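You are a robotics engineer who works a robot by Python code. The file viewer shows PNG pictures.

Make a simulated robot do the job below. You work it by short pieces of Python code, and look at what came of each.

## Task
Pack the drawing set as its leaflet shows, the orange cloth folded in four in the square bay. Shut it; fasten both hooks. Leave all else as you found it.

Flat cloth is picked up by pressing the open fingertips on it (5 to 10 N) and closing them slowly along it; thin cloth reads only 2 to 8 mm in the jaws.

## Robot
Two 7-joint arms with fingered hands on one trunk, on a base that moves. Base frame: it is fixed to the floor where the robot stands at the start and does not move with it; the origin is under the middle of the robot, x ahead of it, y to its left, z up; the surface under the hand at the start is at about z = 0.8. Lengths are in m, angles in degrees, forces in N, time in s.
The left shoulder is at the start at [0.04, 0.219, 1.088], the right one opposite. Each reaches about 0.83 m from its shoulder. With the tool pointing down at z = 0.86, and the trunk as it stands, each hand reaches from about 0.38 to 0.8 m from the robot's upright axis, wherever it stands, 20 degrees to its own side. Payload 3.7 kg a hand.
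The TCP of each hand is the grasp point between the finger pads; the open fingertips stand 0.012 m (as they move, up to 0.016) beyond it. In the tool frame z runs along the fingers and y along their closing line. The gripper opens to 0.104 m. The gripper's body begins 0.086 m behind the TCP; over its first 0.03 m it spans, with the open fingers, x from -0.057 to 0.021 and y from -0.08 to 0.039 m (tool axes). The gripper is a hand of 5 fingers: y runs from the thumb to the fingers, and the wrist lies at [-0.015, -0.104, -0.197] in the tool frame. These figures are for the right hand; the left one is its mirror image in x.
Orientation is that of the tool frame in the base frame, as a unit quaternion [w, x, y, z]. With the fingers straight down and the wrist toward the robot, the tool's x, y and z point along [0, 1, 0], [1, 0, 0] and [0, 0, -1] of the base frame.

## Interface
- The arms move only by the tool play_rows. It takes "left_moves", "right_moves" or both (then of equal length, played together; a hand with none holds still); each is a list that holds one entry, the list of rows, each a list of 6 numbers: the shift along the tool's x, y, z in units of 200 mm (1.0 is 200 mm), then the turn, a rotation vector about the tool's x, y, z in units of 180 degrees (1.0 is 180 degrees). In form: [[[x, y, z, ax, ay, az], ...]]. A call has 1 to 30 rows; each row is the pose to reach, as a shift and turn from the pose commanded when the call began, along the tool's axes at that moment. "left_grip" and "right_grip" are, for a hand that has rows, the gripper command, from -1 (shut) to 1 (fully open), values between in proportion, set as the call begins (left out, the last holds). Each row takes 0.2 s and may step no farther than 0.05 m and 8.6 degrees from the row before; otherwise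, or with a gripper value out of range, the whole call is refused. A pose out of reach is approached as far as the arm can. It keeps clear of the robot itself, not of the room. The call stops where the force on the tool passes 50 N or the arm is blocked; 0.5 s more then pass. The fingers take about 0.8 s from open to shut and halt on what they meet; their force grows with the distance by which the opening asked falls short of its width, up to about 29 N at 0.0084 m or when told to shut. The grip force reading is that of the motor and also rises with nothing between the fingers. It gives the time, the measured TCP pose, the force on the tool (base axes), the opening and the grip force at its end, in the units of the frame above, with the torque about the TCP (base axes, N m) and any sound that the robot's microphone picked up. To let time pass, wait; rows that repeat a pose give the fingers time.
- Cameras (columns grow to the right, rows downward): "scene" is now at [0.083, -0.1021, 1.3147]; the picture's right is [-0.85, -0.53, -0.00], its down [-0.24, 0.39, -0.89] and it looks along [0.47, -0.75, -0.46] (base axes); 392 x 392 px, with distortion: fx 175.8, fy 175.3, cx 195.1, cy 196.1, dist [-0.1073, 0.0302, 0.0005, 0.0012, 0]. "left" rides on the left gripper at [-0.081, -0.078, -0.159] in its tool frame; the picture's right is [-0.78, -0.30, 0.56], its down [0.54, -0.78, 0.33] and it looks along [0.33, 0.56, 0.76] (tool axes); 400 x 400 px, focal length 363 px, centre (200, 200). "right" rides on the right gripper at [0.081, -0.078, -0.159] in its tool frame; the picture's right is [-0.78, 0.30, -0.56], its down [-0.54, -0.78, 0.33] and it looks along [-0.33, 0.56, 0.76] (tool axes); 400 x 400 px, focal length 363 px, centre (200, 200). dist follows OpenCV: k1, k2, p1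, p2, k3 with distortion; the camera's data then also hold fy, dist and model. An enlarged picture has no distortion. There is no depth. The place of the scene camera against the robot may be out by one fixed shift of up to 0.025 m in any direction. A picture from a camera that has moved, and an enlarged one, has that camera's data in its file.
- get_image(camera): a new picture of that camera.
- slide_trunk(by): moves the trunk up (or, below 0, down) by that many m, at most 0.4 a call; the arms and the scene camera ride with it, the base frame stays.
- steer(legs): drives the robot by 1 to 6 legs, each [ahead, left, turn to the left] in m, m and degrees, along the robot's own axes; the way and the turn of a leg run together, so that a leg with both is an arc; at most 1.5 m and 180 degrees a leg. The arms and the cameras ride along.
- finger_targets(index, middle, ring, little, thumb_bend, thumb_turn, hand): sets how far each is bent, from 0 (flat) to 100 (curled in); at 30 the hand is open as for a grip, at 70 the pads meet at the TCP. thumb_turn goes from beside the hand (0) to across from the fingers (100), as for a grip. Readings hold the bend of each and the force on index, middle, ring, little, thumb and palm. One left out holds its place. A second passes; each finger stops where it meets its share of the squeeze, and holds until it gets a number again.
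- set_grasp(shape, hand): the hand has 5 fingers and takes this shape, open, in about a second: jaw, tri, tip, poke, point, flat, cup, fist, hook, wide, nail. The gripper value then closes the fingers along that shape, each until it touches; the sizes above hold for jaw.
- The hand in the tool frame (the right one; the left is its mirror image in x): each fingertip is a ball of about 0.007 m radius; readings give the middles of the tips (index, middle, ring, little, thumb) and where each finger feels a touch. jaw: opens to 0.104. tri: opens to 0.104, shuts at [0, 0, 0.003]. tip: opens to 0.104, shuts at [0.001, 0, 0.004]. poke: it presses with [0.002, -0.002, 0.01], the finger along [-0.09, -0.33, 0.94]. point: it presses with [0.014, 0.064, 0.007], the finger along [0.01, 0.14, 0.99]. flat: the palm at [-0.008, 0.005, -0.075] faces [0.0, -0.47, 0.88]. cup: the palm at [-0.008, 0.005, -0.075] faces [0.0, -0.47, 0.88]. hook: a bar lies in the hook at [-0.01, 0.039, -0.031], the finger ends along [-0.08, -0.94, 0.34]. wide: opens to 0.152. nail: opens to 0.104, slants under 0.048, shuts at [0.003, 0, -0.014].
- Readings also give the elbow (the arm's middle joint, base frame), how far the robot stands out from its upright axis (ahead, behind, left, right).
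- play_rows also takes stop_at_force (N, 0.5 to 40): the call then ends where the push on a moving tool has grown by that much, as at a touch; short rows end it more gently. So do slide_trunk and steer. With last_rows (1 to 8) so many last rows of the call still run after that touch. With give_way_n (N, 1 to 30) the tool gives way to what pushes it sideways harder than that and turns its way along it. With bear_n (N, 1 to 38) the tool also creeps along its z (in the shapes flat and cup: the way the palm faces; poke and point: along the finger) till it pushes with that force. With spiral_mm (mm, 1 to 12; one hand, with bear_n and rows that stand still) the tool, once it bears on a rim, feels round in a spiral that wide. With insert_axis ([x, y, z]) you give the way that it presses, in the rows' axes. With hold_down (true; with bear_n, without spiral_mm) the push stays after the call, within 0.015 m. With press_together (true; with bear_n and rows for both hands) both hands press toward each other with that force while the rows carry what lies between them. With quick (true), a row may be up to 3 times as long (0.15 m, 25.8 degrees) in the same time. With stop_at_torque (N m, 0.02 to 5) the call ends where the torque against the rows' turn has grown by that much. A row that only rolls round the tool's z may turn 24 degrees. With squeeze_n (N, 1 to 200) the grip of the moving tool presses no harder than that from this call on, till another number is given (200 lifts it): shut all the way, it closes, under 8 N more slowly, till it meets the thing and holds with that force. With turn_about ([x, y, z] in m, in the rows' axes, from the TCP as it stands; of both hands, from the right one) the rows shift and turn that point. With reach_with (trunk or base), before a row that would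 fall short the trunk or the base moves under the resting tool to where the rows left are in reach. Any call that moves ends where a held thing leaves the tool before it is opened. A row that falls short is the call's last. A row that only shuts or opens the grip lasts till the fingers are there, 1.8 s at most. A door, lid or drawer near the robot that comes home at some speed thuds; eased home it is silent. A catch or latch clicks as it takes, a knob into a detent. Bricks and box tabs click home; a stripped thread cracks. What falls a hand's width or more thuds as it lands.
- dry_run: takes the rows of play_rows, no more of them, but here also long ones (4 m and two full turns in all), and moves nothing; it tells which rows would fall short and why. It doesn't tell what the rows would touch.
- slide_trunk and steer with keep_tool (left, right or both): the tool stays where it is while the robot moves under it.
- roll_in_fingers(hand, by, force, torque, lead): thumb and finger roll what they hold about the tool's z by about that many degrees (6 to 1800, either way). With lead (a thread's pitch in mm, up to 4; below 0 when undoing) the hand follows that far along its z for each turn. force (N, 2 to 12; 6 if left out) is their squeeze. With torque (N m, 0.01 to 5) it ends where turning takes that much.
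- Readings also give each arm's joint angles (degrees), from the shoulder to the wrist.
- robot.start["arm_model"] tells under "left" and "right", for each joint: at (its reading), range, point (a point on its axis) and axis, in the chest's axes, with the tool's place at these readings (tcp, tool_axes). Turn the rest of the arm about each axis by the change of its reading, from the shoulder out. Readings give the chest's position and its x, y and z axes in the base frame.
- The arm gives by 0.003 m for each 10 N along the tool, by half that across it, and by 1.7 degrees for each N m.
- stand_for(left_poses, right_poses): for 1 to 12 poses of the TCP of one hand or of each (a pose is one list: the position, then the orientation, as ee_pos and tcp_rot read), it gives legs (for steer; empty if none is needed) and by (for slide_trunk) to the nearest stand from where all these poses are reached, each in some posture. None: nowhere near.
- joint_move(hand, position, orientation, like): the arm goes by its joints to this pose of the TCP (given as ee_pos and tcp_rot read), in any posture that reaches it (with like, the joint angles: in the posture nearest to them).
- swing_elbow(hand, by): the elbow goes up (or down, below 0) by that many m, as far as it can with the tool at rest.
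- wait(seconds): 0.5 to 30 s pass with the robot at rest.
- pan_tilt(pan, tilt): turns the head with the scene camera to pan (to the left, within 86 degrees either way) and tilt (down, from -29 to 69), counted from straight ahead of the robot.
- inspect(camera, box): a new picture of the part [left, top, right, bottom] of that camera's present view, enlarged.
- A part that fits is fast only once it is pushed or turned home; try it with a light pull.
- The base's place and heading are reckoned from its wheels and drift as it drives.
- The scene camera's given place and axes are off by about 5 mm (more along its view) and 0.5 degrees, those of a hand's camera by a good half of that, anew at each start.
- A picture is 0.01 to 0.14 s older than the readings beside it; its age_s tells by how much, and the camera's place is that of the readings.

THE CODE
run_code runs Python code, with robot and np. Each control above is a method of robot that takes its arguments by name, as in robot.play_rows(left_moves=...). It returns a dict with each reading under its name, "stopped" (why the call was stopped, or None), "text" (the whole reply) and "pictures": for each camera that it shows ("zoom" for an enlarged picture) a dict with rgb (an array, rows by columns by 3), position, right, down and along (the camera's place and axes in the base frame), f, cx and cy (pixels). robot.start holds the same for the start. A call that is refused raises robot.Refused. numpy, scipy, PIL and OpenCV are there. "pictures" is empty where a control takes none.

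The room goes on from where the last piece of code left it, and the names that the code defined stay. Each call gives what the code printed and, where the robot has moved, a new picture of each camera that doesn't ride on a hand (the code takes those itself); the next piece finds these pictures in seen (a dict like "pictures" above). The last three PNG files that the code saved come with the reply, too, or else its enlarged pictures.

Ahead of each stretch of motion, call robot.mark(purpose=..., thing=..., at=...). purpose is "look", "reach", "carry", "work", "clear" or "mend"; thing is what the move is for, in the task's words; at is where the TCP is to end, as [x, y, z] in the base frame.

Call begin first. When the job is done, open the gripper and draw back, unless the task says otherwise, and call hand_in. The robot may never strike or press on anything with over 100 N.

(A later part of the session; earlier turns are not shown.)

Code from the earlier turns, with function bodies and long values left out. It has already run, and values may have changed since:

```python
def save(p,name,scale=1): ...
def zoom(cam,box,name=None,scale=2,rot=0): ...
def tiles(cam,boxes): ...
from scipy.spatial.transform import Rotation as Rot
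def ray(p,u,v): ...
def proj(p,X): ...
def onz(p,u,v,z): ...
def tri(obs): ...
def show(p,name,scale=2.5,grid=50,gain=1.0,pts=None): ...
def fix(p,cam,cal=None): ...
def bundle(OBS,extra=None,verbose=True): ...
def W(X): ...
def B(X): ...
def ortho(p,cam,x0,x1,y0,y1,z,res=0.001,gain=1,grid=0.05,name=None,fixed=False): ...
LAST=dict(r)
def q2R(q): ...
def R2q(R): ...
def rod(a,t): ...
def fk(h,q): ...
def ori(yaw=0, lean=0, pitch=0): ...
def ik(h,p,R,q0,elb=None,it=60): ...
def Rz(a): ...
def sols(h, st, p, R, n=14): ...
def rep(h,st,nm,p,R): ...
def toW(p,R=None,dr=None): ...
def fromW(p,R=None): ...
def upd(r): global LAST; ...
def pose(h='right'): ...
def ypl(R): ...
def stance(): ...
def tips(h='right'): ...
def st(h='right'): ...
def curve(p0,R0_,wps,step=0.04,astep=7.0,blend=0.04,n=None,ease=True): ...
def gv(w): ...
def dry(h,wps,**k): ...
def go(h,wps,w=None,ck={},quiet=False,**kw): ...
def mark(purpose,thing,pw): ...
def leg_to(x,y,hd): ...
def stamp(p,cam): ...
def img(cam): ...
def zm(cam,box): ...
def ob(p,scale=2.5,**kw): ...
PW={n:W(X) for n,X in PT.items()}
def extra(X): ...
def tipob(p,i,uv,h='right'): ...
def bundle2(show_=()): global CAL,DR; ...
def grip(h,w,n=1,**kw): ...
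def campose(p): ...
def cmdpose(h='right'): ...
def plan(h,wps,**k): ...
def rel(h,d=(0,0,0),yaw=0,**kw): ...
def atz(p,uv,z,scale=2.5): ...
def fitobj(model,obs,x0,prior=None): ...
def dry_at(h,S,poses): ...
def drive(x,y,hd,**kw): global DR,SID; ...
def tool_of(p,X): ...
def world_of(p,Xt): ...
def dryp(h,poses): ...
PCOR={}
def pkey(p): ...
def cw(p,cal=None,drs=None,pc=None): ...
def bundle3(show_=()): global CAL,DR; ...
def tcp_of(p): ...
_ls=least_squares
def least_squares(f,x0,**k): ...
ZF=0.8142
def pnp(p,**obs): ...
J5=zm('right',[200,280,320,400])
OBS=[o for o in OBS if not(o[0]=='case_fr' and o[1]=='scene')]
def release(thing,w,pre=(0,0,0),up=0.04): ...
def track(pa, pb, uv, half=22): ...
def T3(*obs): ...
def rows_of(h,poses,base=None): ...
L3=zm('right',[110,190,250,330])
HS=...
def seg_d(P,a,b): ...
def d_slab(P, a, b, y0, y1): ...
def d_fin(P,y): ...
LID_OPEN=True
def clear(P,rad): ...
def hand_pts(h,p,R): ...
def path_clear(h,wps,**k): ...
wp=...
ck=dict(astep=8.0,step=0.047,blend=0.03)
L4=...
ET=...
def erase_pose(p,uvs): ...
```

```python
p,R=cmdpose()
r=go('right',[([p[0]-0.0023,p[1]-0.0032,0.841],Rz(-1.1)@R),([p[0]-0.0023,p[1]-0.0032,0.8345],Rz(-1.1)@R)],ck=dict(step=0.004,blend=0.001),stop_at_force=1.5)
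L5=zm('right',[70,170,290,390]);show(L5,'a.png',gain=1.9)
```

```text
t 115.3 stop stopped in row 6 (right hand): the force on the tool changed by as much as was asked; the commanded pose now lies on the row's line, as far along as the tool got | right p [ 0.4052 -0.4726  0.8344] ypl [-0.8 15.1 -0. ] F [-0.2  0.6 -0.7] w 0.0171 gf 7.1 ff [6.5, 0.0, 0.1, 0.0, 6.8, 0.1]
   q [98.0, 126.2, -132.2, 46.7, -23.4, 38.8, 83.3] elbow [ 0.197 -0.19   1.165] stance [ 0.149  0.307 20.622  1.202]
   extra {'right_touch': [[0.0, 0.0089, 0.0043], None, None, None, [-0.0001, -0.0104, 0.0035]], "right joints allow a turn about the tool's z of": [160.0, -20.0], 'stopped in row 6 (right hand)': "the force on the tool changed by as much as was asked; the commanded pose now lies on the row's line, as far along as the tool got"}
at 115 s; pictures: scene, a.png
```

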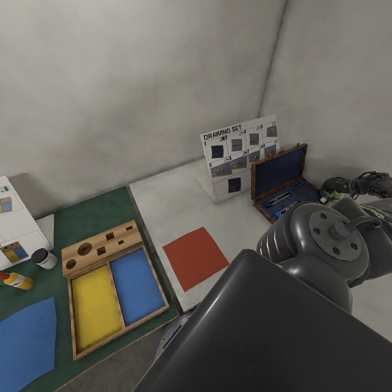

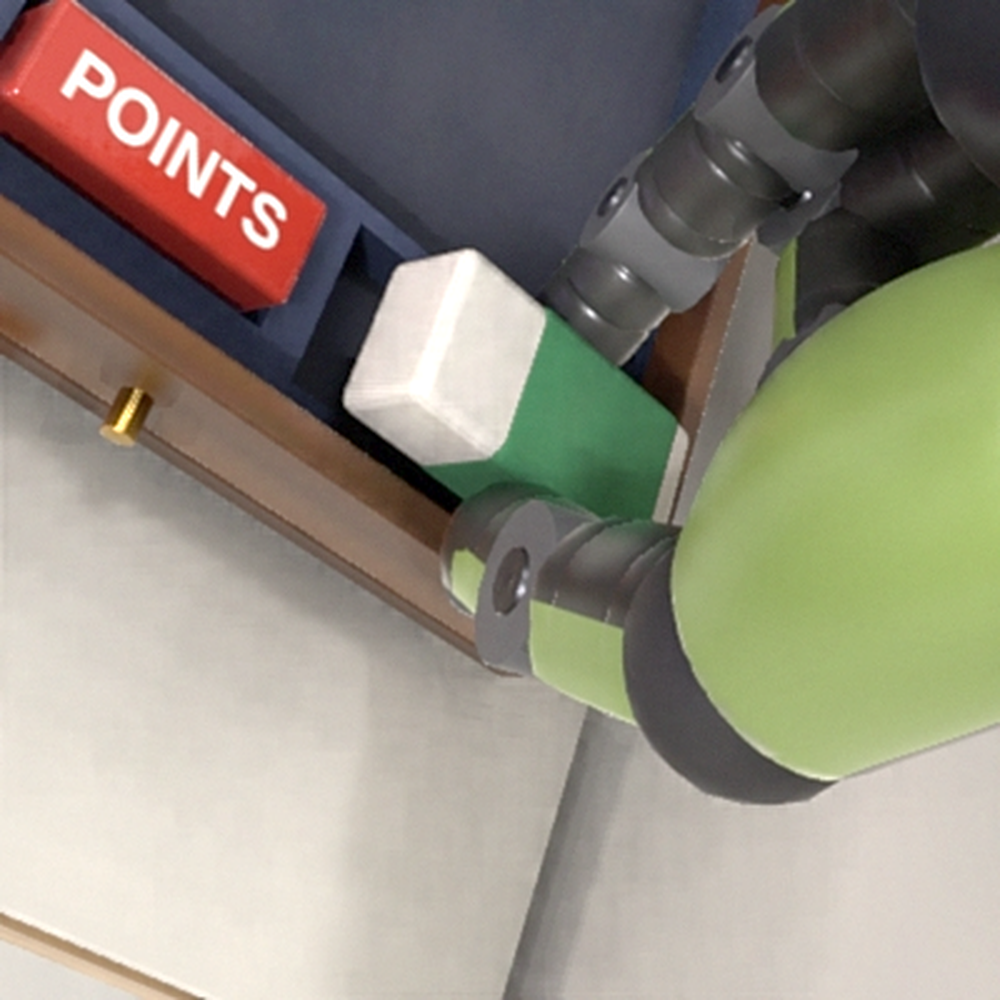

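```python
pnp(L5,er_bl=(361,224),er_fl=(291,381),pts_fr=(258,327),pin2=(116,436))
Q=erase_pose(L5,[(548,308),(677,418),(500,449),(425,466),(342,403),(689,434)])
print(tcp_of(L5)[0],cmdpose()[0])
```

```text
pnp [ 0.3 -0.9 -1. ] [-0.02  0.03 -0.12] rms 1.24
[ 0.4148 -0.4662  0.8328] [ 0.4148 -0.466   0.8328]
[ 0.4144 -0.4927  0.8329] [ 0.4148 -0.4925  0.8329]
[ 0.3957 -0.4659  0.833 ] [ 0.396  -0.4661  0.833 ]
[ 0.3942 -0.4651  0.8222] [ 0.394  -0.4653  0.8222]
[ 0.3944 -0.4513  0.8226] [ 0.3941 -0.4509  0.8226]
[ 0.4143 -0.4959  0.8323] [ 0.4145 -0.4961  0.8323]
yaw -0.016929399345008155 ctr x 0.4053841617571934 y by ends -0.4734530894552126 y by sleeve -0.47385130152447036
[ 0.4049 -0.4746  0.8333] [ 0.4074 -0.4727  0.8348]
at 115 s; pictures: scene
```

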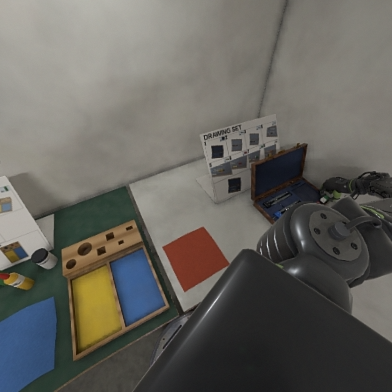

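```python
r=rel('right',[0.002,0.0014,0.0002],ck=dict(n=1))
L6=zm('right',[70,170,290,390])
pnp(L6,**{n:track(L5,L6,uv) for n,uv in dict(er_bl=(361,224),er_fl=(291,381),pts_fr=(258,327),pin2=(116,436)).items()})
Q=erase_pose(L6,[(548,308),(677,418),(500,449),(425,466),(342,403),(689,434)])
e=np.array([0.4079-(Q[0][0]+Q[2][0])/2,-0.4718-((Q[4][1]+Q[5][1])/2-0.0002)]);print(e)
show(L6,'a.png',gain=1.9)
if np.abs(e).max()<0.0008:
    release('eraser',0.027)
    L7=img('right');show(L7,'b.png',gain=1.7)
```

```text
t 115.8 stop None | right p [ 0.4064 -0.4724  0.834 ] ypl [-1.  15.2 -0.1] F [-2.5 -0.1 -0.5] w 0.0166 gf 6.8 ff [5.7, 0.0, 0.0, 0.0, 8.1, 0.0]
   q [97.8, 126.0, -132.3, 46.9, -23.4, 38.4, 83.6] elbow [ 0.198 -0.191  1.166] stance [ 0.149  0.307 20.622  1.202]
   extra {'right_touch': [[0.0, 0.0088, 0.0038], None, None, None, [-0.0006, -0.0141, 0.0057]], "right joints allow a turn about the tool's z of": [160.0, -20.0]}
pnp [ 0.6 -0.8 -0.8] [-0.03  0.01 -0.11] rms 1.28
[ 0.4157 -0.4659  0.8326] [ 0.4157 -0.4657  0.8326]
[ 0.4153 -0.4923  0.8326] [ 0.4157 -0.4922  0.8326]
[ 0.3966 -0.4656  0.8328] [ 0.3969 -0.4658  0.8328]
[ 0.3951 -0.4648  0.822 ] [ 0.3949 -0.465   0.822 ]
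[ 0.3953 -0.451   0.8224] [ 0.395  -0.4505  0.8224]
[ 0.4152 -0.4956  0.832 ] [ 0.4154 -0.4957  0.832 ]
yaw 0.009791283372233056 ctr x 0.4062896801919476 y by ends -0.4731443723544053 y by sleeve -0.473547991141471
[0.0016 0.0015]
at 116 s; pictures: scene, a.png
```

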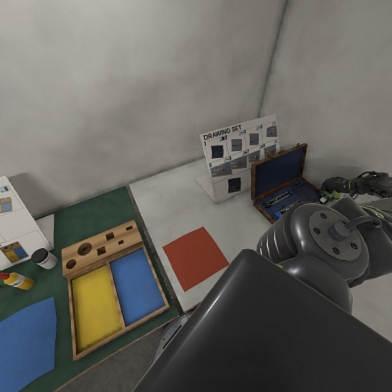

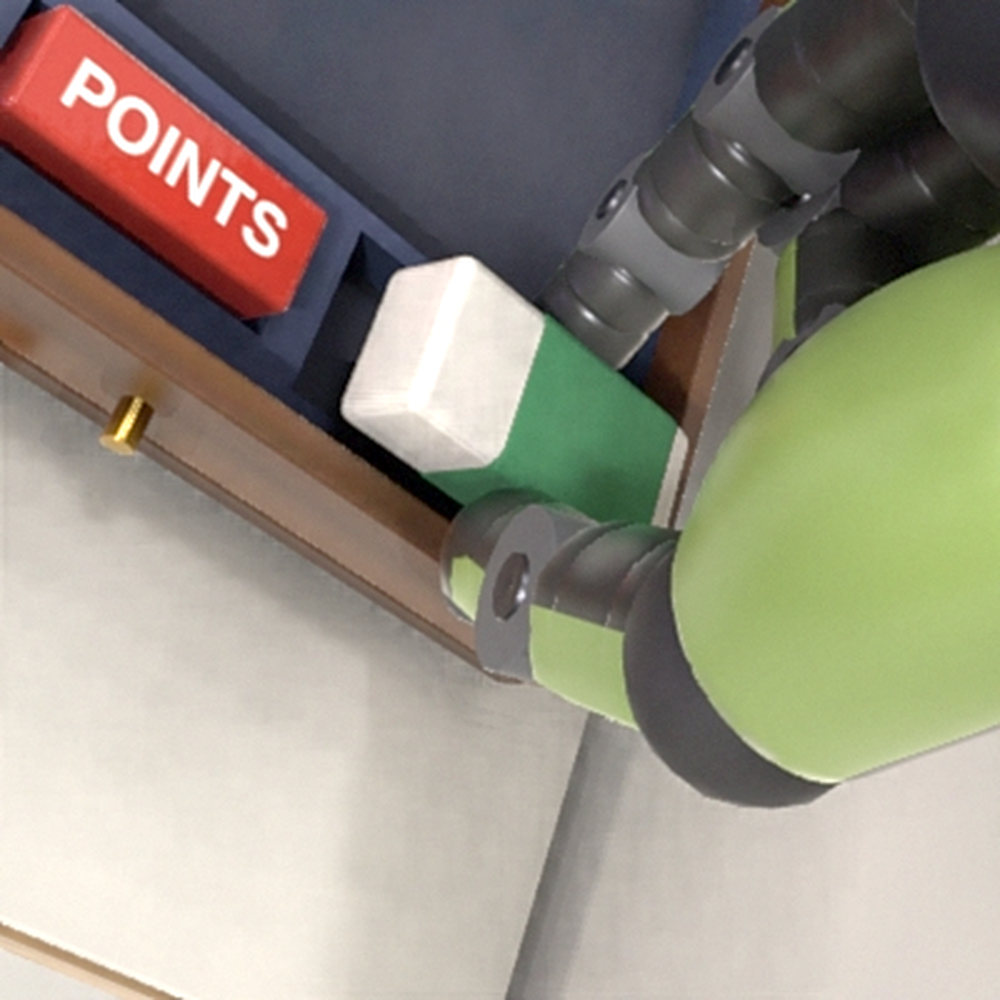

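```python
r=rel('right',[-0.0007,-0.0003,0.0013],ck=dict(n=1))
def er_check():
    L=zm('right',[70,170,290,390])
    pnp(L,**{n:track(L5,L,uv) for n,uv in dict(er_bl=(361,224),er_fl=(291,381),pts_fr=(258,327),pin2=(116,436)).items()})
    uvs=[track(L5,L,uv) for uv in [(548,308),(677,418),(500,449),(425,466),(342,403),(689,434)]]
    d=np.median(np.array(uvs)-np.array([(548,308),(677,418),(500,449),(425,466),(342,403),(689,434)]),0);print('in hand shift',d)
    Q=erase_pose(L,np.array([(548,308),(677,418),(500,449),(425,466),(342,403),(689,434)])+d)
    e=np.array([0.4079-(Q[0][0]+Q[2][0])/2,-0.4718-((Q[4][1]+Q[5][1])/2-0.0002)]);print(e);return L,e
L6,e=er_check()
if np.abs(e).max()<0.0008:
    release('eraser',0.027)
    L7=img('right');show(L7,'b.png',gain=1.7)
else: show(L6,'a.png',gain=1.9)
```

```text
t 116.5 stop None | right p [ 0.4099 -0.4721  0.8368] ypl [-1. 15. -0.] F [-0.4  0.4 -0.1] w 0.0167 gf 7.4 ff [6.4, 0.0, 0.0, 0.0, 6.6, 0.1]
   q [97.2, 126.0, -131.8, 47.4, -23.3, 38.3, 83.9] elbow [ 0.201 -0.192  1.168] stance [ 0.149  0.307 20.622  1.202]
   extra {'right_touch': [[-0.0001, 0.0089, 0.0042], None, None, None, [-0.0012, -0.0113, 0.003]], "right joints allow a turn about the tool's z of": [160.0, -20.0]}
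pnp [-0.7 -0.  -0.7] [ 0.    0.05 -0.09] rms 1.35
in hand shift [-0.9935  4.8575]
[ 0.4191 -0.4652  0.8343] [ 0.4185 -0.4651  0.8343]
[ 0.4188 -0.4917  0.8343] [ 0.4185 -0.4915  0.8343]
[ 0.4001 -0.465   0.8345] [ 0.3998 -0.4653  0.8345]
[ 0.3985 -0.4641  0.8237] [ 0.3978 -0.4644  0.8237]
[ 0.3987 -0.4504  0.8241] [ 0.3978 -0.45    0.8241]
[ 0.4187 -0.4949  0.8337] [ 0.4182 -0.4951  0.8337]
yaw 0.009915912226280747 ctr x 0.4091362164045393 y by ends -0.47256680735298057 y by sleeve -0.47297235345695804
[-0.0012  0.001 ]
at 116 s; pictures: scene, a.png
```

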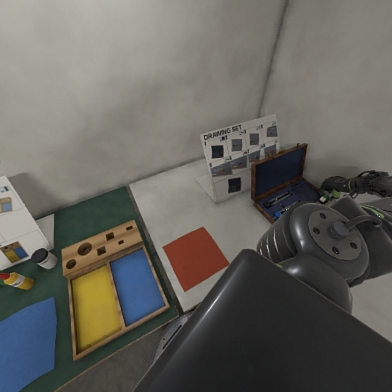

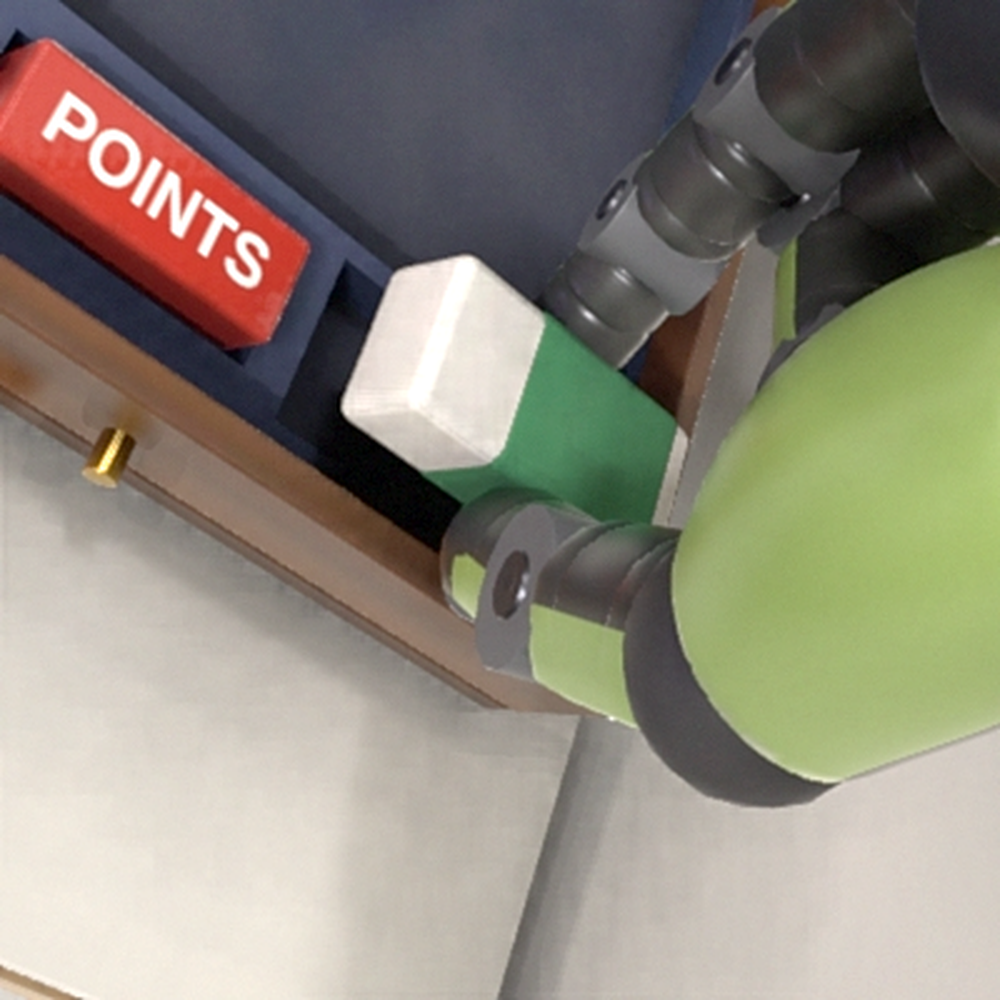

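```python
r=rel('right',[-0.0008,0.0008,-0.0003],ck=dict(n=1))
L6,e=er_check()
if np.abs(e).max()<0.00095:
    release('eraser',0.027)
    L7=img('right');show(L7,'b.png',gain=1.7)
else: show(L6,'a.png',gain=1.9)
```

```text
t 117.1 stop None | right p [ 0.4073 -0.4713  0.8368] ypl [-1. 15. -0.] F [-0.1 -0.3  2.4] w 0.0157 gf 7.3 ff [7.0, 0.1, 0.0, 0.0, 8.9, 0.1]
   q [97.0, 126.3, -131.7, 47.9, -23.3, 38.0, 83.8] elbow [ 0.198 -0.189  1.169] stance [ 0.149  0.307 20.622  1.202]
   extra {'right_touch': [[0.0004, 0.0085, 0.004], None, None, None, [0.0001, -0.0136, 0.0056]], "right joints allow a turn about the tool's z of": [160.0, -20.0]}
pnp [ 0.  -0.1 -0.8] [ 0.01  0.03 -0.1 ] rms 1.21
in hand shift [-0.7731  3.6141]
[ 0.4169 -0.4643  0.834 ] [ 0.4165 -0.4641  0.834 ]
[ 0.4165 -0.4907  0.834 ] [ 0.4164 -0.4906  0.834 ]
[ 0.3978 -0.464   0.8341] [ 0.3977 -0.4643  0.8341]
[ 0.3963 -0.4632  0.8234] [ 0.3957 -0.4635  0.8234]
[ 0.3965 -0.4494  0.8237] [ 0.3958 -0.449   0.8237]
[ 0.4164 -0.494   0.8334] [ 0.4162 -0.4942  0.8334]
yaw -0.06848338163460671 ctr x 0.4070804900692776 y by ends -0.47159652531256846 y by sleeve -0.4719998772090691
[ 0.0008 -0.    ]
t 120.0 stop None | right p [ 0.4066 -0.4721  0.8759] ypl [-1. 15. -0.] F [-0.4 -0.7  0.5] w 0.0276 gf 0.1 ff [0.0, 0.1, 0.1, 0.0, 0.0, 0.0]
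   q [87.2, 127.7, -124.7, 53.4, -22.2, 38.1, 86.9] elbow [ 0.189 -0.191  1.197] stance [ 0.149  0.307 20.622  1.202]
   extra {"right joints allow a turn about the tool's z of": [180.0, -30.0]}
at 120 s; pictures: scene, b.png
```

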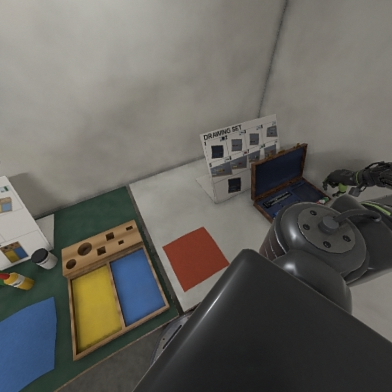

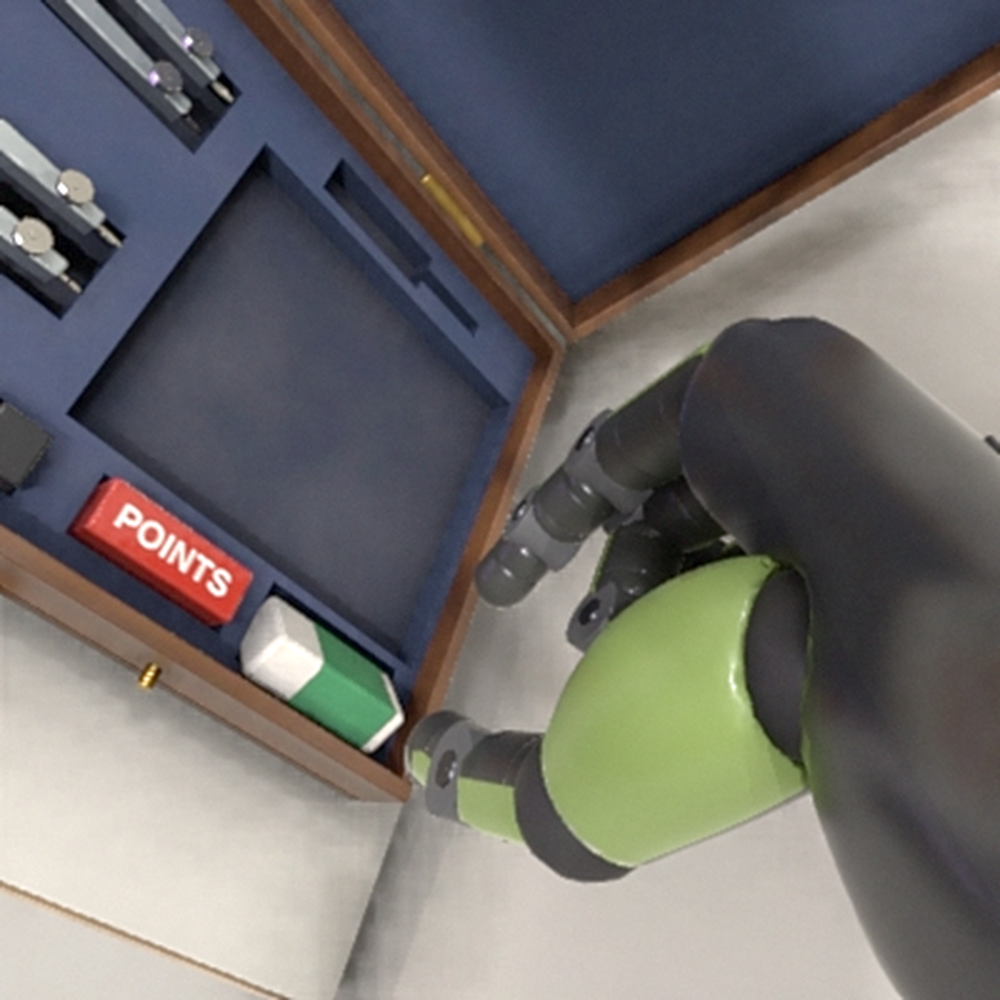

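```python
L8=zm('right',[75,215,185,325]);show(L8,'a.png',gain=1.9)
L9=zm('right',[90,45,230,185]);show(L9,'b.png',gain=1.9)
```

```text
at 120 s; pictures: a.png, b.png
```

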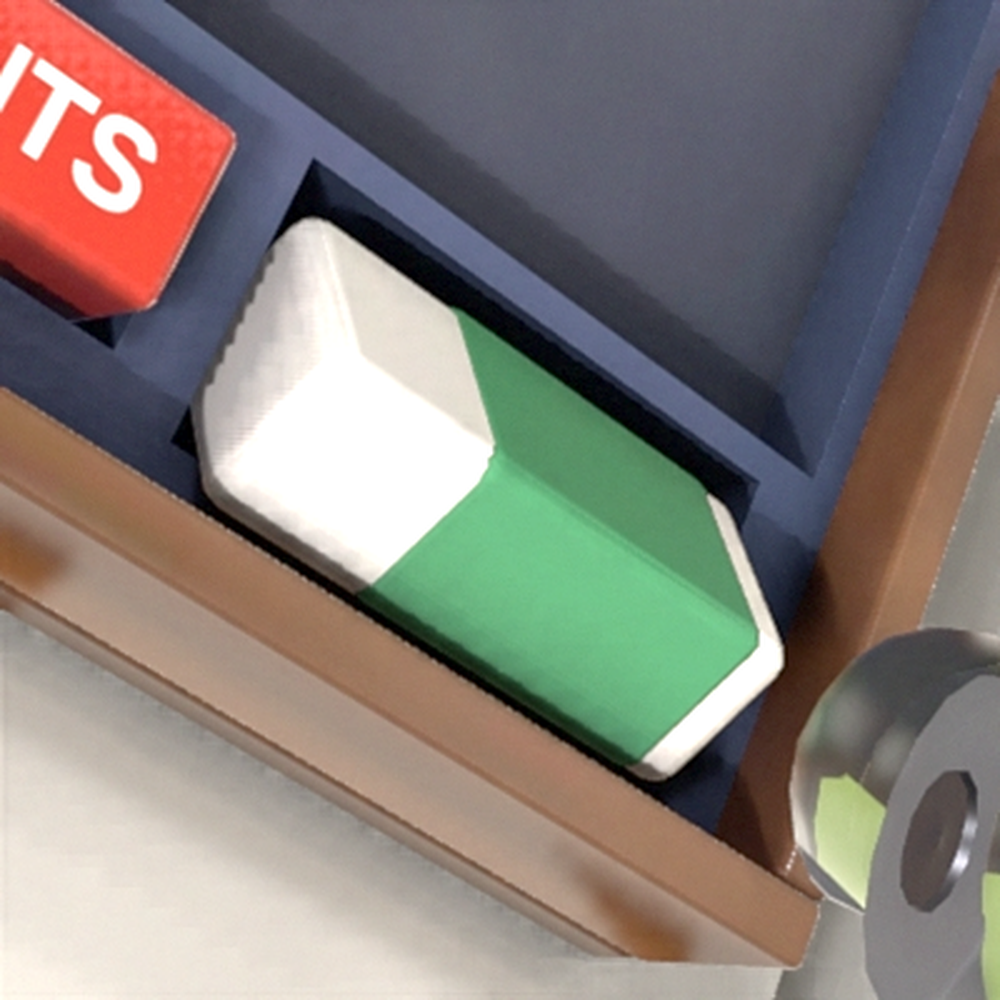

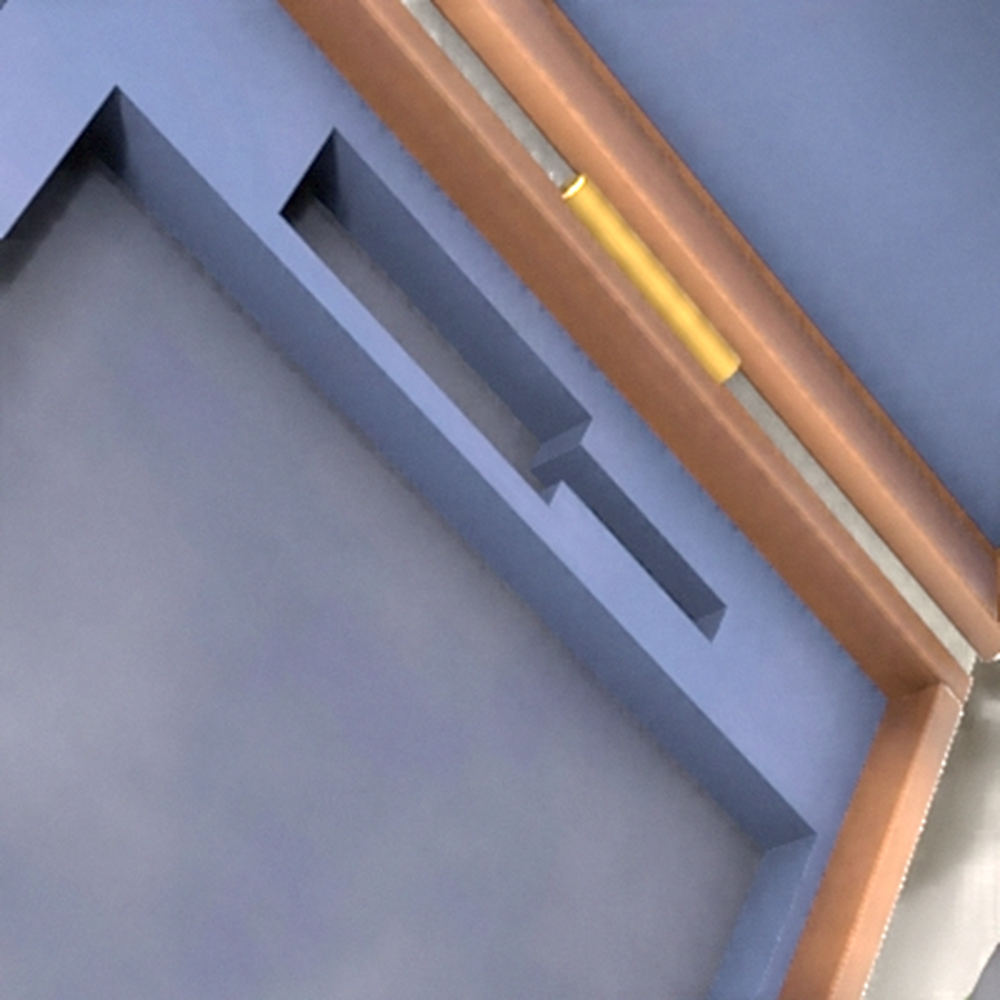

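```python
pnp(L8,er_bl=(314,156),er_fl=(170,440),er_br=(760,483),pts_fr=(115,350),bay_fr=(812,478))
PCOR[pkey(L9)]=PCOR[pkey(L8)]
w_,h_=0.0093,0.0056
def EM(k): 
    c=[(w_,h_),(-w_,h_),(-w_,-h_),(w_,-h_)];c=c[k:]+c[:k]
    return {f'{n}{i}':[c[j][0],y,c[j][1]] for j,n in enumerate('abc') for i,y in enumerate((0.0078,-0.0186))}
eo=dict(a0=(453,309),a1=(706,495),b0=(492,452),b1=(756,641),c0=(372,585),c1=(637,765))
for k,a in ((0,45),(3,-45)):
    X=fitobj(EM(k),[(L8,eo)],np.array([.405,-.472,.815,0,np.radians(a),0]))
    R_=Rot.from_rotvec(X[3:]).as_matrix();print([(X[:3]+R_@np.array([x,0,z])).round(4) for x,z in [(w_,h_),(-w_,h_),(-w_,-h_),(w_,-h_)]])
for n,uv in dict(sd_bl=(334,126),sd_fl=(279,213),sd_br=(593,417),sd_fr=(550,507),sb_br=(728,606),sb_fr=(712,642),sb_bl=(581,443),sb_fl=(561,479),bay_bl=(118,86),bay_br=(818,834),in_br=(888,698)).items(): print(n,atz(L9,uv,ZF),PW.get(n))
```

```text
pnp [-0.7 -0.2 -1.1] [-0.05  0.06  0.32] rms 1.40
fit [ 0.4038 -0.4698  0.8195] [ 0.11 45.83 -0.39] rms 1.99
[array([ 0.4143, -0.4699,  0.8167]), array([ 0.4013, -0.4698,  0.83  ]), array([ 0.3933, -0.4697,  0.8222]), array([ 0.4062, -0.4698,  0.8089])]
fit [ 0.411  -0.485   0.7971] [ -4.25 -46.83   4.09] rms 9.70
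[array([ 0.4133, -0.4839,  0.8076]), array([ 0.4006, -0.4856,  0.7942]), array([ 0.4088, -0.486 ,  0.7865]), array([ 0.4215, -0.4843,  0.8   ])]
sd_bl [ 0.5433 -0.4044  0.8142] [ 0.5441 -0.406   0.8141]
sd_fl [ 0.5282 -0.4046  0.8142] [ 0.5291 -0.4057  0.8142]
sd_br [ 0.5438 -0.4466  0.8142] None
sd_fr [ 0.5285 -0.447   0.8142] None
sb_br [ 0.5396 -0.4736  0.8142] None
sb_fr [ 0.5334 -0.4736  0.8142] None
sb_bl [ 0.5393 -0.4467  0.8142] None
sb_fl [ 0.5329 -0.4466  0.8142] None
bay_bl [ 0.5236 -0.3851  0.8142] [ 0.5244 -0.3861  0.8142]
bay_br [ 0.5246 -0.4986  0.8142] [ 0.5243 -0.499   0.8142]
in_br [ 0.5506 -0.5011  0.8142] None
at 120 s; pictures: none, as the robot has not moved
```

```python
def depth(p,top,bot):
    X=atz(p,top,ZF);o,d=ray(cw(p),bot[0]/2.5,bot[1]/2.5);t=(X-o)[:2]@d[:2]/(d[:2]@d[:2]);return (o+t*d).round(4)
print(depth(J5,(809,546),(742,546)),depth(L9,(818,834),(762,851)),depth(L9,(593,417),(541,447)))
# refit with the eraser's size free and its rounded edges
def resE(x):
    R=Rot.from_rotvec(x[3:6]).as_matrix();w,h=x[6:8];out=[];q=cw(L8)
    for j,(n,c) in enumerate(zip('abc',[(w,h),(-w,h),(-w,-h)])):
        for i,y in enumerate((0.0080,-0.0185)): out+=list((proj(q,x[:3]+R@np.array([c[0],y,c[1]]))-np.array(eo[f'{n}{i}'])/2.5)/1.5)
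    out+=[(w-0.0092)/0.0004,(h-0.0052)/0.0005,(x[1]+0.4718)/0.001];return out
s_=_ls(resE,np.r_[.405,-.472,.815,0,0.8,0,.009,.005],x_scale=0.001);x=s_.x;print(x,np.degrees(x[3:6]),np.abs(s_.fun).max())
R_=Rot.from_rotvec(x[3:6]).as_matrix();print([(x[:3]+R_@np.array([a,0,b])).round(4) for a,b in [(.0097,.0057),(-.0097,.0057),(-.0097,-.0057),(.0097,-.0057)]])
print(LAST['right_fingertips'],tips(),tcp_of(L8)[0],pose()[0])
```

```text
[ 0.4195 -0.4946  0.8054] [ 0.5247 -0.4984  0.8051] [ 0.5436 -0.4469  0.8052]
[ 0.405  -0.4722  0.8159 -0.0082  0.8137 -0.0124  0.0093  0.0061] [-0.4697 46.6189 -0.7088] 1.8461202702801642
[array([ 0.4158, -0.4723,  0.8128]), array([ 0.4025, -0.4721,  0.8269]), array([ 0.3942, -0.4721,  0.8191]), array([ 0.4075, -0.4724,  0.805 ])]
[[-0.0003, 0.0215, 0.0036], [-0.0077, -0.0047, -0.047], [-0.0252, -0.0071, -0.0544], [-0.0361, -0.0091, -0.0615], [-0.0006, -0.0222, 0.0031]] [[ 0.428  -0.4737  0.8725]
 [ 0.402  -0.4673  0.9233]
 [ 0.3993 -0.4823  0.935 ]
 [ 0.3972 -0.4909  0.9446]
 [ 0.3843 -0.4731  0.8731]] [ 0.4064 -0.4721  0.8736] [ 0.4066 -0.4721  0.8759]
at 120 s; pictures: none, as the robot has not moved
```

```python
mark('mend','eraser',[0.3804,-0.4704,0.83])
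p,R=cmdpose()
r=go('right',[([0.3812,-0.4704,0.852],R),([0.3812,-0.4704,0.845],R)],ck=dict(step=0.015,blend=0.008))
r=go('right',[([0.3812,-0.4704,0.833],R)],ck=dict(step=0.004),stop_at_force=2.5)
M1=zm('right',[120,160,280,320]);show(M1,'a.png',gain=1.9);print(tips()[0])
```

```text
t 121.3 stop None | right p [ 0.3818 -0.4688  0.8455] ypl [-1. 15. -0.] F [ 0.   0.4 -0.4] w 0.0276 gf 0.1 ff [0.1, 0.0, 0.1, 0.0, 0.0, 0.0]
   q [93.8, 129.9, -129.3, 50.9, -22.5, 38.8, 82.2] elbow [ 0.177 -0.188  1.179] stance [ 0.149  0.307 20.622  1.202]
   extra {"right joints allow a turn about the tool's z of": [170.0, -20.0]}
t 122.6 stop stopped in row 4 (right hand): the force on the tool changed by as much as was asked; the commanded pose now lies on the row's line, as far along as the tool got | right p [ 0.3818 -0.47    0.8396] ypl [-1. 15. -0.] F [-0.5 -0.5 -0.1] w 0.0277 gf 0.1 ff [0.5, 0.0, 0.0, 0.0, 0.0, 0.0]
   q [95.2, 129.4, -130.3, 49.7, -22.5, 38.9, 81.7] elbow [ 0.179 -0.19   1.172] stance [ 0.149  0.307 20.622  1.202]
   extra {'right_touch': [[0.0032, 0.0215, 0.0124], None, None, None, None], "right joints allow a turn about the tool's z of": [170.0, -20.0], 'stopped in row 4 (right hand)': "the force on the tool changed by as much as was asked; the commanded pose now lies on the row's line, as far along as the tool got"}
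[ 0.4033 -0.4716  0.8362]
at 123 s; pictures: scene, a.png
```

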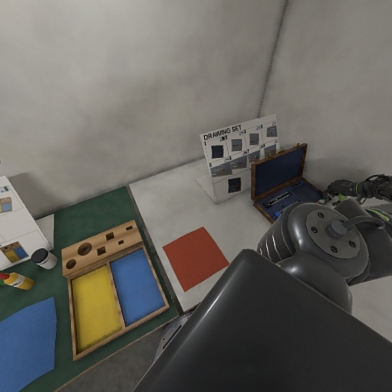

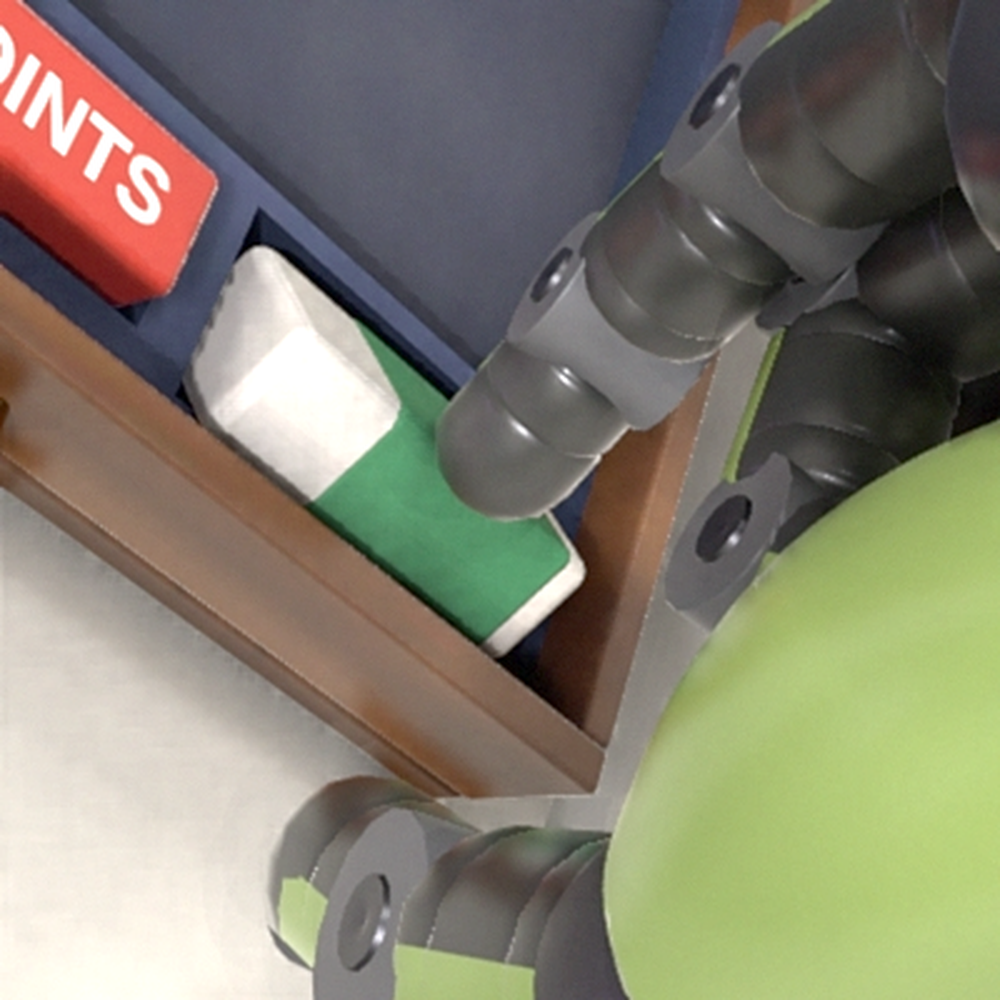

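```python
b=cmdpose()
ys=[0,0.002,0.0035,0.0,-0.0035,0.0,0.0035,0.0,-0.0035,0.0,0.003,0.0]
rows=rows_of('right',[(b[0]+[0,y,0],b[1]) for y in ys],b)
r=upd(robot.play_rows(right_moves=[rows],bear_n=4,insert_axis=[float(v) for v in b[1].T@np.array([0,0,-1.])]));st()
M2=zm('right',[120,160,280,320]);show(M2,'a.png',gain=1.9);print(tips()[0])
```

```text
t 125.5 stop None | right p [ 0.3838 -0.47    0.8389] ypl [-0.9 15.1  0.3] F [3.2 1.7 4. ] w 0.0281 gf 0.1 ff [5.0, 0.0, 0.1, 0.0, 0.0, 0.0]
   q [95.8, 129.3, -130.7, 49.1, -22.2, 39.2, 81.3] elbow [ 0.182 -0.188  1.172] stance [ 0.149  0.307 20.622  1.201]
   extra {'right_touch': [[0.0027, 0.021, 0.0122], None, None, None, None], "right joints allow a turn about the tool's z of": [180.0, -20.0]}
[ 0.4037 -0.4705  0.8347]
at 126 s; pictures: scene, a.png
```

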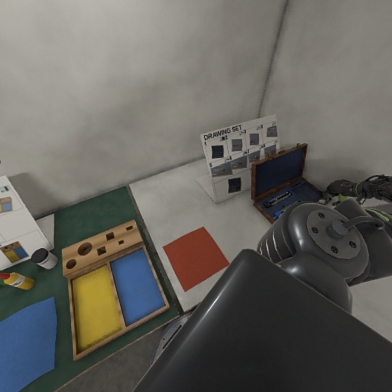

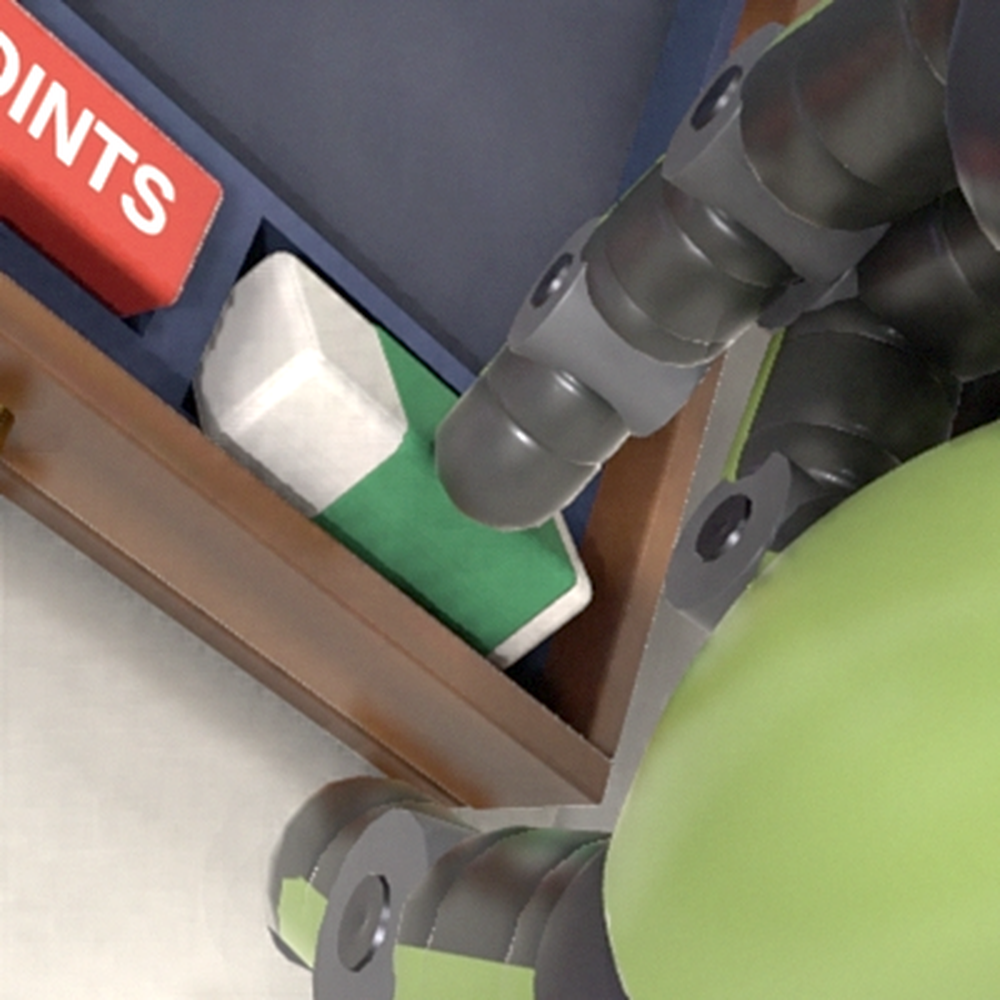

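```python
def fitE(p,eo):
    def resE(x):
        R=Rot.from_rotvec(x[3:6]).as_matrix();w,h=0.0093,0.0059;out=[];q=cw(p)
        for j,(n,c) in enumerate(zip('abc',[(w,h),(-w,h),(-w,-h)])):
            for i,y in enumerate((0.0080,-0.0185)):
                if f'{n}{i}' in eo: out+=list((proj(q,x[:3]+R@np.array([c[0],y,c[1]]))-np.array(eo[f'{n}{i}'])/2.5)/1.5)
        out+=[(x[1]+0.4718)/0.0007];return out
    s_=_ls(resE,np.r_[.405,-.472,.815,0,0.6,0],x_scale=0.001);x=s_.x;print(x[:3],np.degrees(x[3:6]),np.abs(s_.fun).max())
    R_=Rot.from_rotvec(x[3:6]).as_matrix();print([(x[:3]+R_@np.array([a,0,b]))[[0,2]].round(4) for a,b in [(.0097,.0059),(-.0097,.0059),(-.0097,-.0059),(.0097,-.0059)]])
pnp(M1,er_bl=(258,206),er_fl=(176,400),pts_fr=(136,325),case_fr=(605,748))
fitE(M1,dict(a0=(356,320),b0=(400,415),c0=(313,500),b1=(570,557),c1=(482,644)))
pnp(M2,er_bl=(264,216),er_fl=(181,411),pts_fr=(141,335),case_fr=(613,759))
fitE(M2,dict(a0=(376,327),b0=(406,438),c0=(315,517),b1=(576,583),c1=(487,655)))
print(cmdpose()[0],tcp_of(M2)[0])
```

```text
pnp [-2.4  2.4  3.9] [ 0.59 -0.36 -1.4 ] rms 4.19
[ 0.4028 -0.4717  0.8178] [ 0.7869 42.8624 -1.4731] 1.4245282142687
[array([0.414 , 0.8155]), array([0.3997, 0.8287]), array([0.3917, 0.8201]), array([0.4059, 0.8069])]
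pnp [-1.8  2.1  3.1] [ 0.69 -0.38 -1.41] rms 4.34
[ 0.4025 -0.4717  0.8188] [ 0.5045 35.8103 -1.1483] 0.682994384877361
[array([0.4139, 0.8179]), array([0.3981, 0.8292]), array([0.3912, 0.8197]), array([0.407 , 0.8083])]
[ 0.3815 -0.4705  0.8375] [ 0.3793 -0.4678  0.8409]
at 126 s; pictures: scene
```

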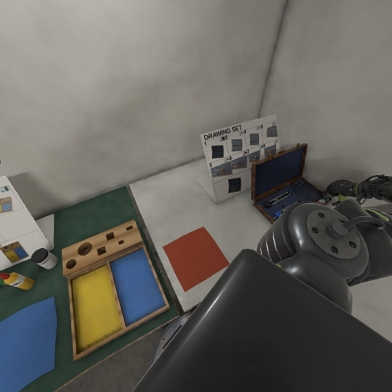

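```python
PW['case_fr']=np.array([0.3905,-0.5068,0.823]);OBS=[o for o in OBS if o[0]!='case_fr']
b=cmdpose()
ys=[0.0035,0.0,-0.0035,0.0,0.0035,0.0,-0.0035,0.0,0.0035,0.0,-0.0035,0.0]
xs=np.linspace(0.0012,0.004,len(ys))
rows=rows_of('right',[(b[0]+[x,y,0],b[1]) for x,y in zip(xs,ys)],b)
r=upd(robot.play_rows(right_moves=[rows],bear_n=4,insert_axis=[float(v) for v in b[1].T@np.array([0,0,-1.])]));st()
M3=zm('right',[120,160,280,320]);show(M3,'a.png',gain=1.9);print(tips()[0])
```

```text
t 128.5 stop None | right p [ 0.3856 -0.4713  0.8371] ypl [-1.  15.2  0.1] F [ 0.6 -1.1  4.3] w 0.0282 gf 0.0 ff [3.5, 0.1, 0.0, 0.1, 0.0, 0.1]
   q [96.1, 128.8, -131.2, 48.8, -22.0, 38.8, 81.4] elbow [ 0.187 -0.189  1.17 ] stance [ 0.149  0.307 20.622  1.202]
   extra {'right_touch': [[0.0019, 0.0203, 0.0098], None, None, None, None], "right joints allow a turn about the tool's z of": [160.0, -20.0]}
[ 0.4055 -0.4719  0.8328]
at 128 s; pictures: scene, a.png
```

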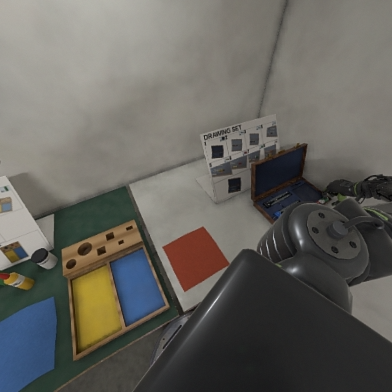

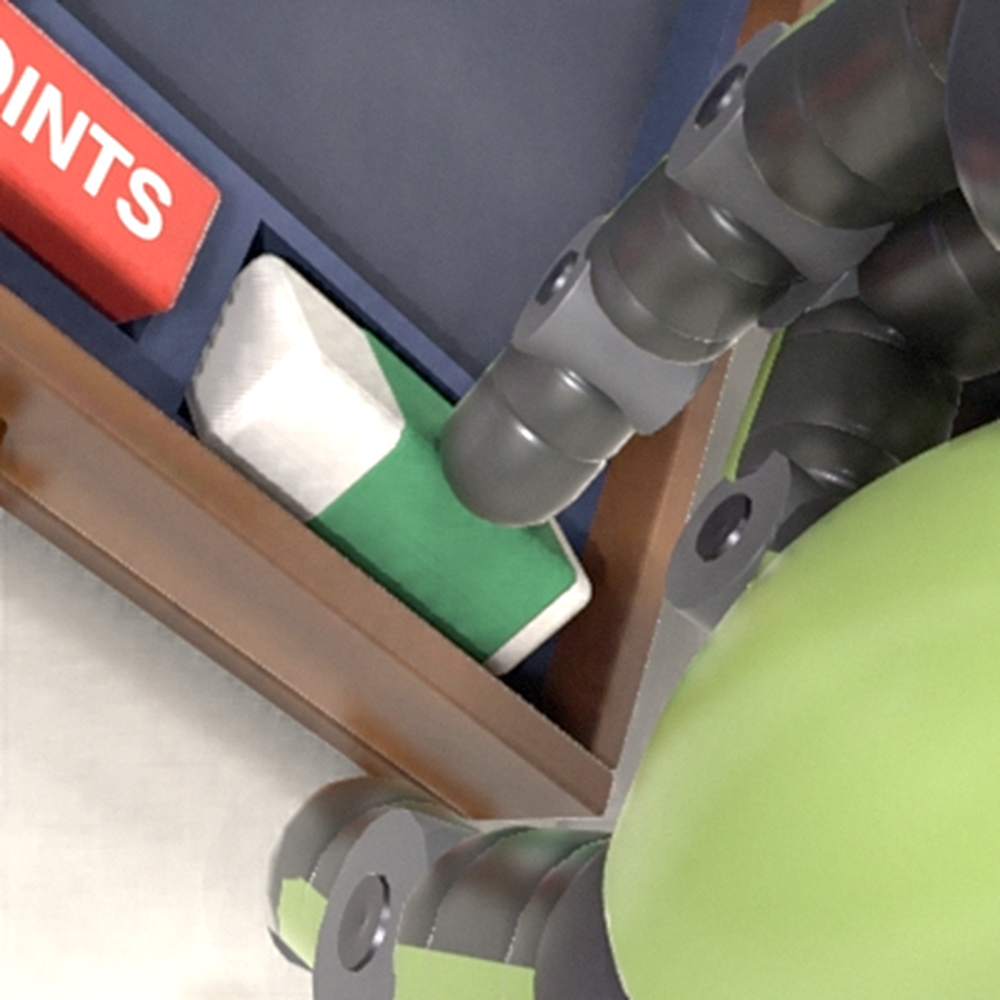

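```python
pnp(M1,er_bl=(258,206),er_fl=(176,400),pts_fr=(136,325),case_fr=(605,748))
fitE(M1,dict(a0=(356,320),b0=(400,415),c0=(313,500),b1=(570,557),c1=(482,644)))
pnp(M2,er_bl=(264,216),er_fl=(181,411),pts_fr=(141,335),case_fr=(613,759))
fitE(M2,dict(a0=(376,327),b0=(406,438),c0=(315,517),b1=(576,583),c1=(487,655)))
pnp(M3,er_bl=(261,219),er_fl=(176,414),pts_fr=(135,339),case_fr=(615,772))
fitE(M3,dict(a0=(359,329),b0=(402,433),c0=(308,520),b1=(576,582),c1=(482,665)))
print(cmdpose()[0],tcp_of(M3)[0])
```

```text
pnp [-0.4 -0.5 -0.4] [-0.02  0.01 -0.14] rms 1.69
[ 0.405  -0.472   0.8165] [ 0.2751 43.3631  0.1369] 1.3560991727609537
[array([0.4161, 0.8142]), array([0.402 , 0.8275]), array([0.3939, 0.8189]), array([0.408 , 0.8056])]
pnp [ 0.2 -0.9 -1.2] [ 0.09 -0.   -0.16] rms 1.80
[ 0.4047 -0.472   0.8175] [ 0.1162 36.3027  0.5378] 0.7036451455404441
[array([0.416 , 0.8165]), array([0.4004, 0.828 ]), array([0.3934, 0.8185]), array([0.409, 0.807])]
pnp [ 0.5 -0.5 -2. ] [ 0.18  0.   -0.02] rms 1.53
[ 0.4048 -0.4716  0.8166] [ 0.228  41.1583 -0.0697] 0.908508688016506
[array([0.416 , 0.8147]), array([0.4014, 0.8274]), array([0.3936, 0.8186]), array([0.4082, 0.8058])]
[ 0.3855 -0.4706  0.8361] [ 0.3855 -0.4725  0.8349]
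at 128 s; pictures: scene
```

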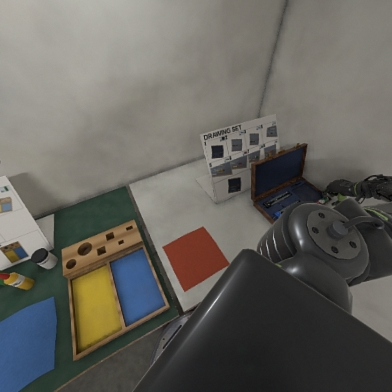

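```python
b=cmdpose()
xs=np.array([0,1.5,3,4.5,6,7.5,9,10.5,12,13.5,15,16.3,17.3])/1000
zs=(np.interp(xs*1000,[0,2,4,6,8,10,12,14,16,18],[0,0.5,0.9,1.0,0.95,0.7,0.3,-0.4,-1.4,-2.6])+0.7)/1000
rows=rows_of('right',[(b[0]+[x,0,z],b[1]) for x,z in zip(xs,zs)],b)
r=upd(robot.play_rows(right_moves=[rows],bear_n=2.2,insert_axis=[float(v) for v in b[1].T@np.array([0,0,-1.])]));st()
M4=zm('right',[110,170,270,330]);show(M4,'a.png',gain=1.9);print(tips()[0])
```

```text
t 131.4 stop None | right p [ 0.4015 -0.4709  0.8282] ypl [-1.  15.   0.1] F [ 0.2 -0.2  0.3] w 0.0289 gf 0.1 ff [0.0, 0.0, 0.0, 0.0, 0.6, 0.0]
   q [98.5, 126.5, -133.6, 47.1, -22.0, 38.0, 82.0] elbow [ 0.195 -0.192  1.165] stance [ 0.149  0.307 20.622  1.202]
   extra {'right_touch': [None, None, None, None, [-0.0005, -0.0147, 0.0036]], "right joints allow a turn about the tool's z of": [150.0, -20.0]}
[ 0.4214 -0.4715  0.8239]
at 131 s; pictures: scene, a.png
```

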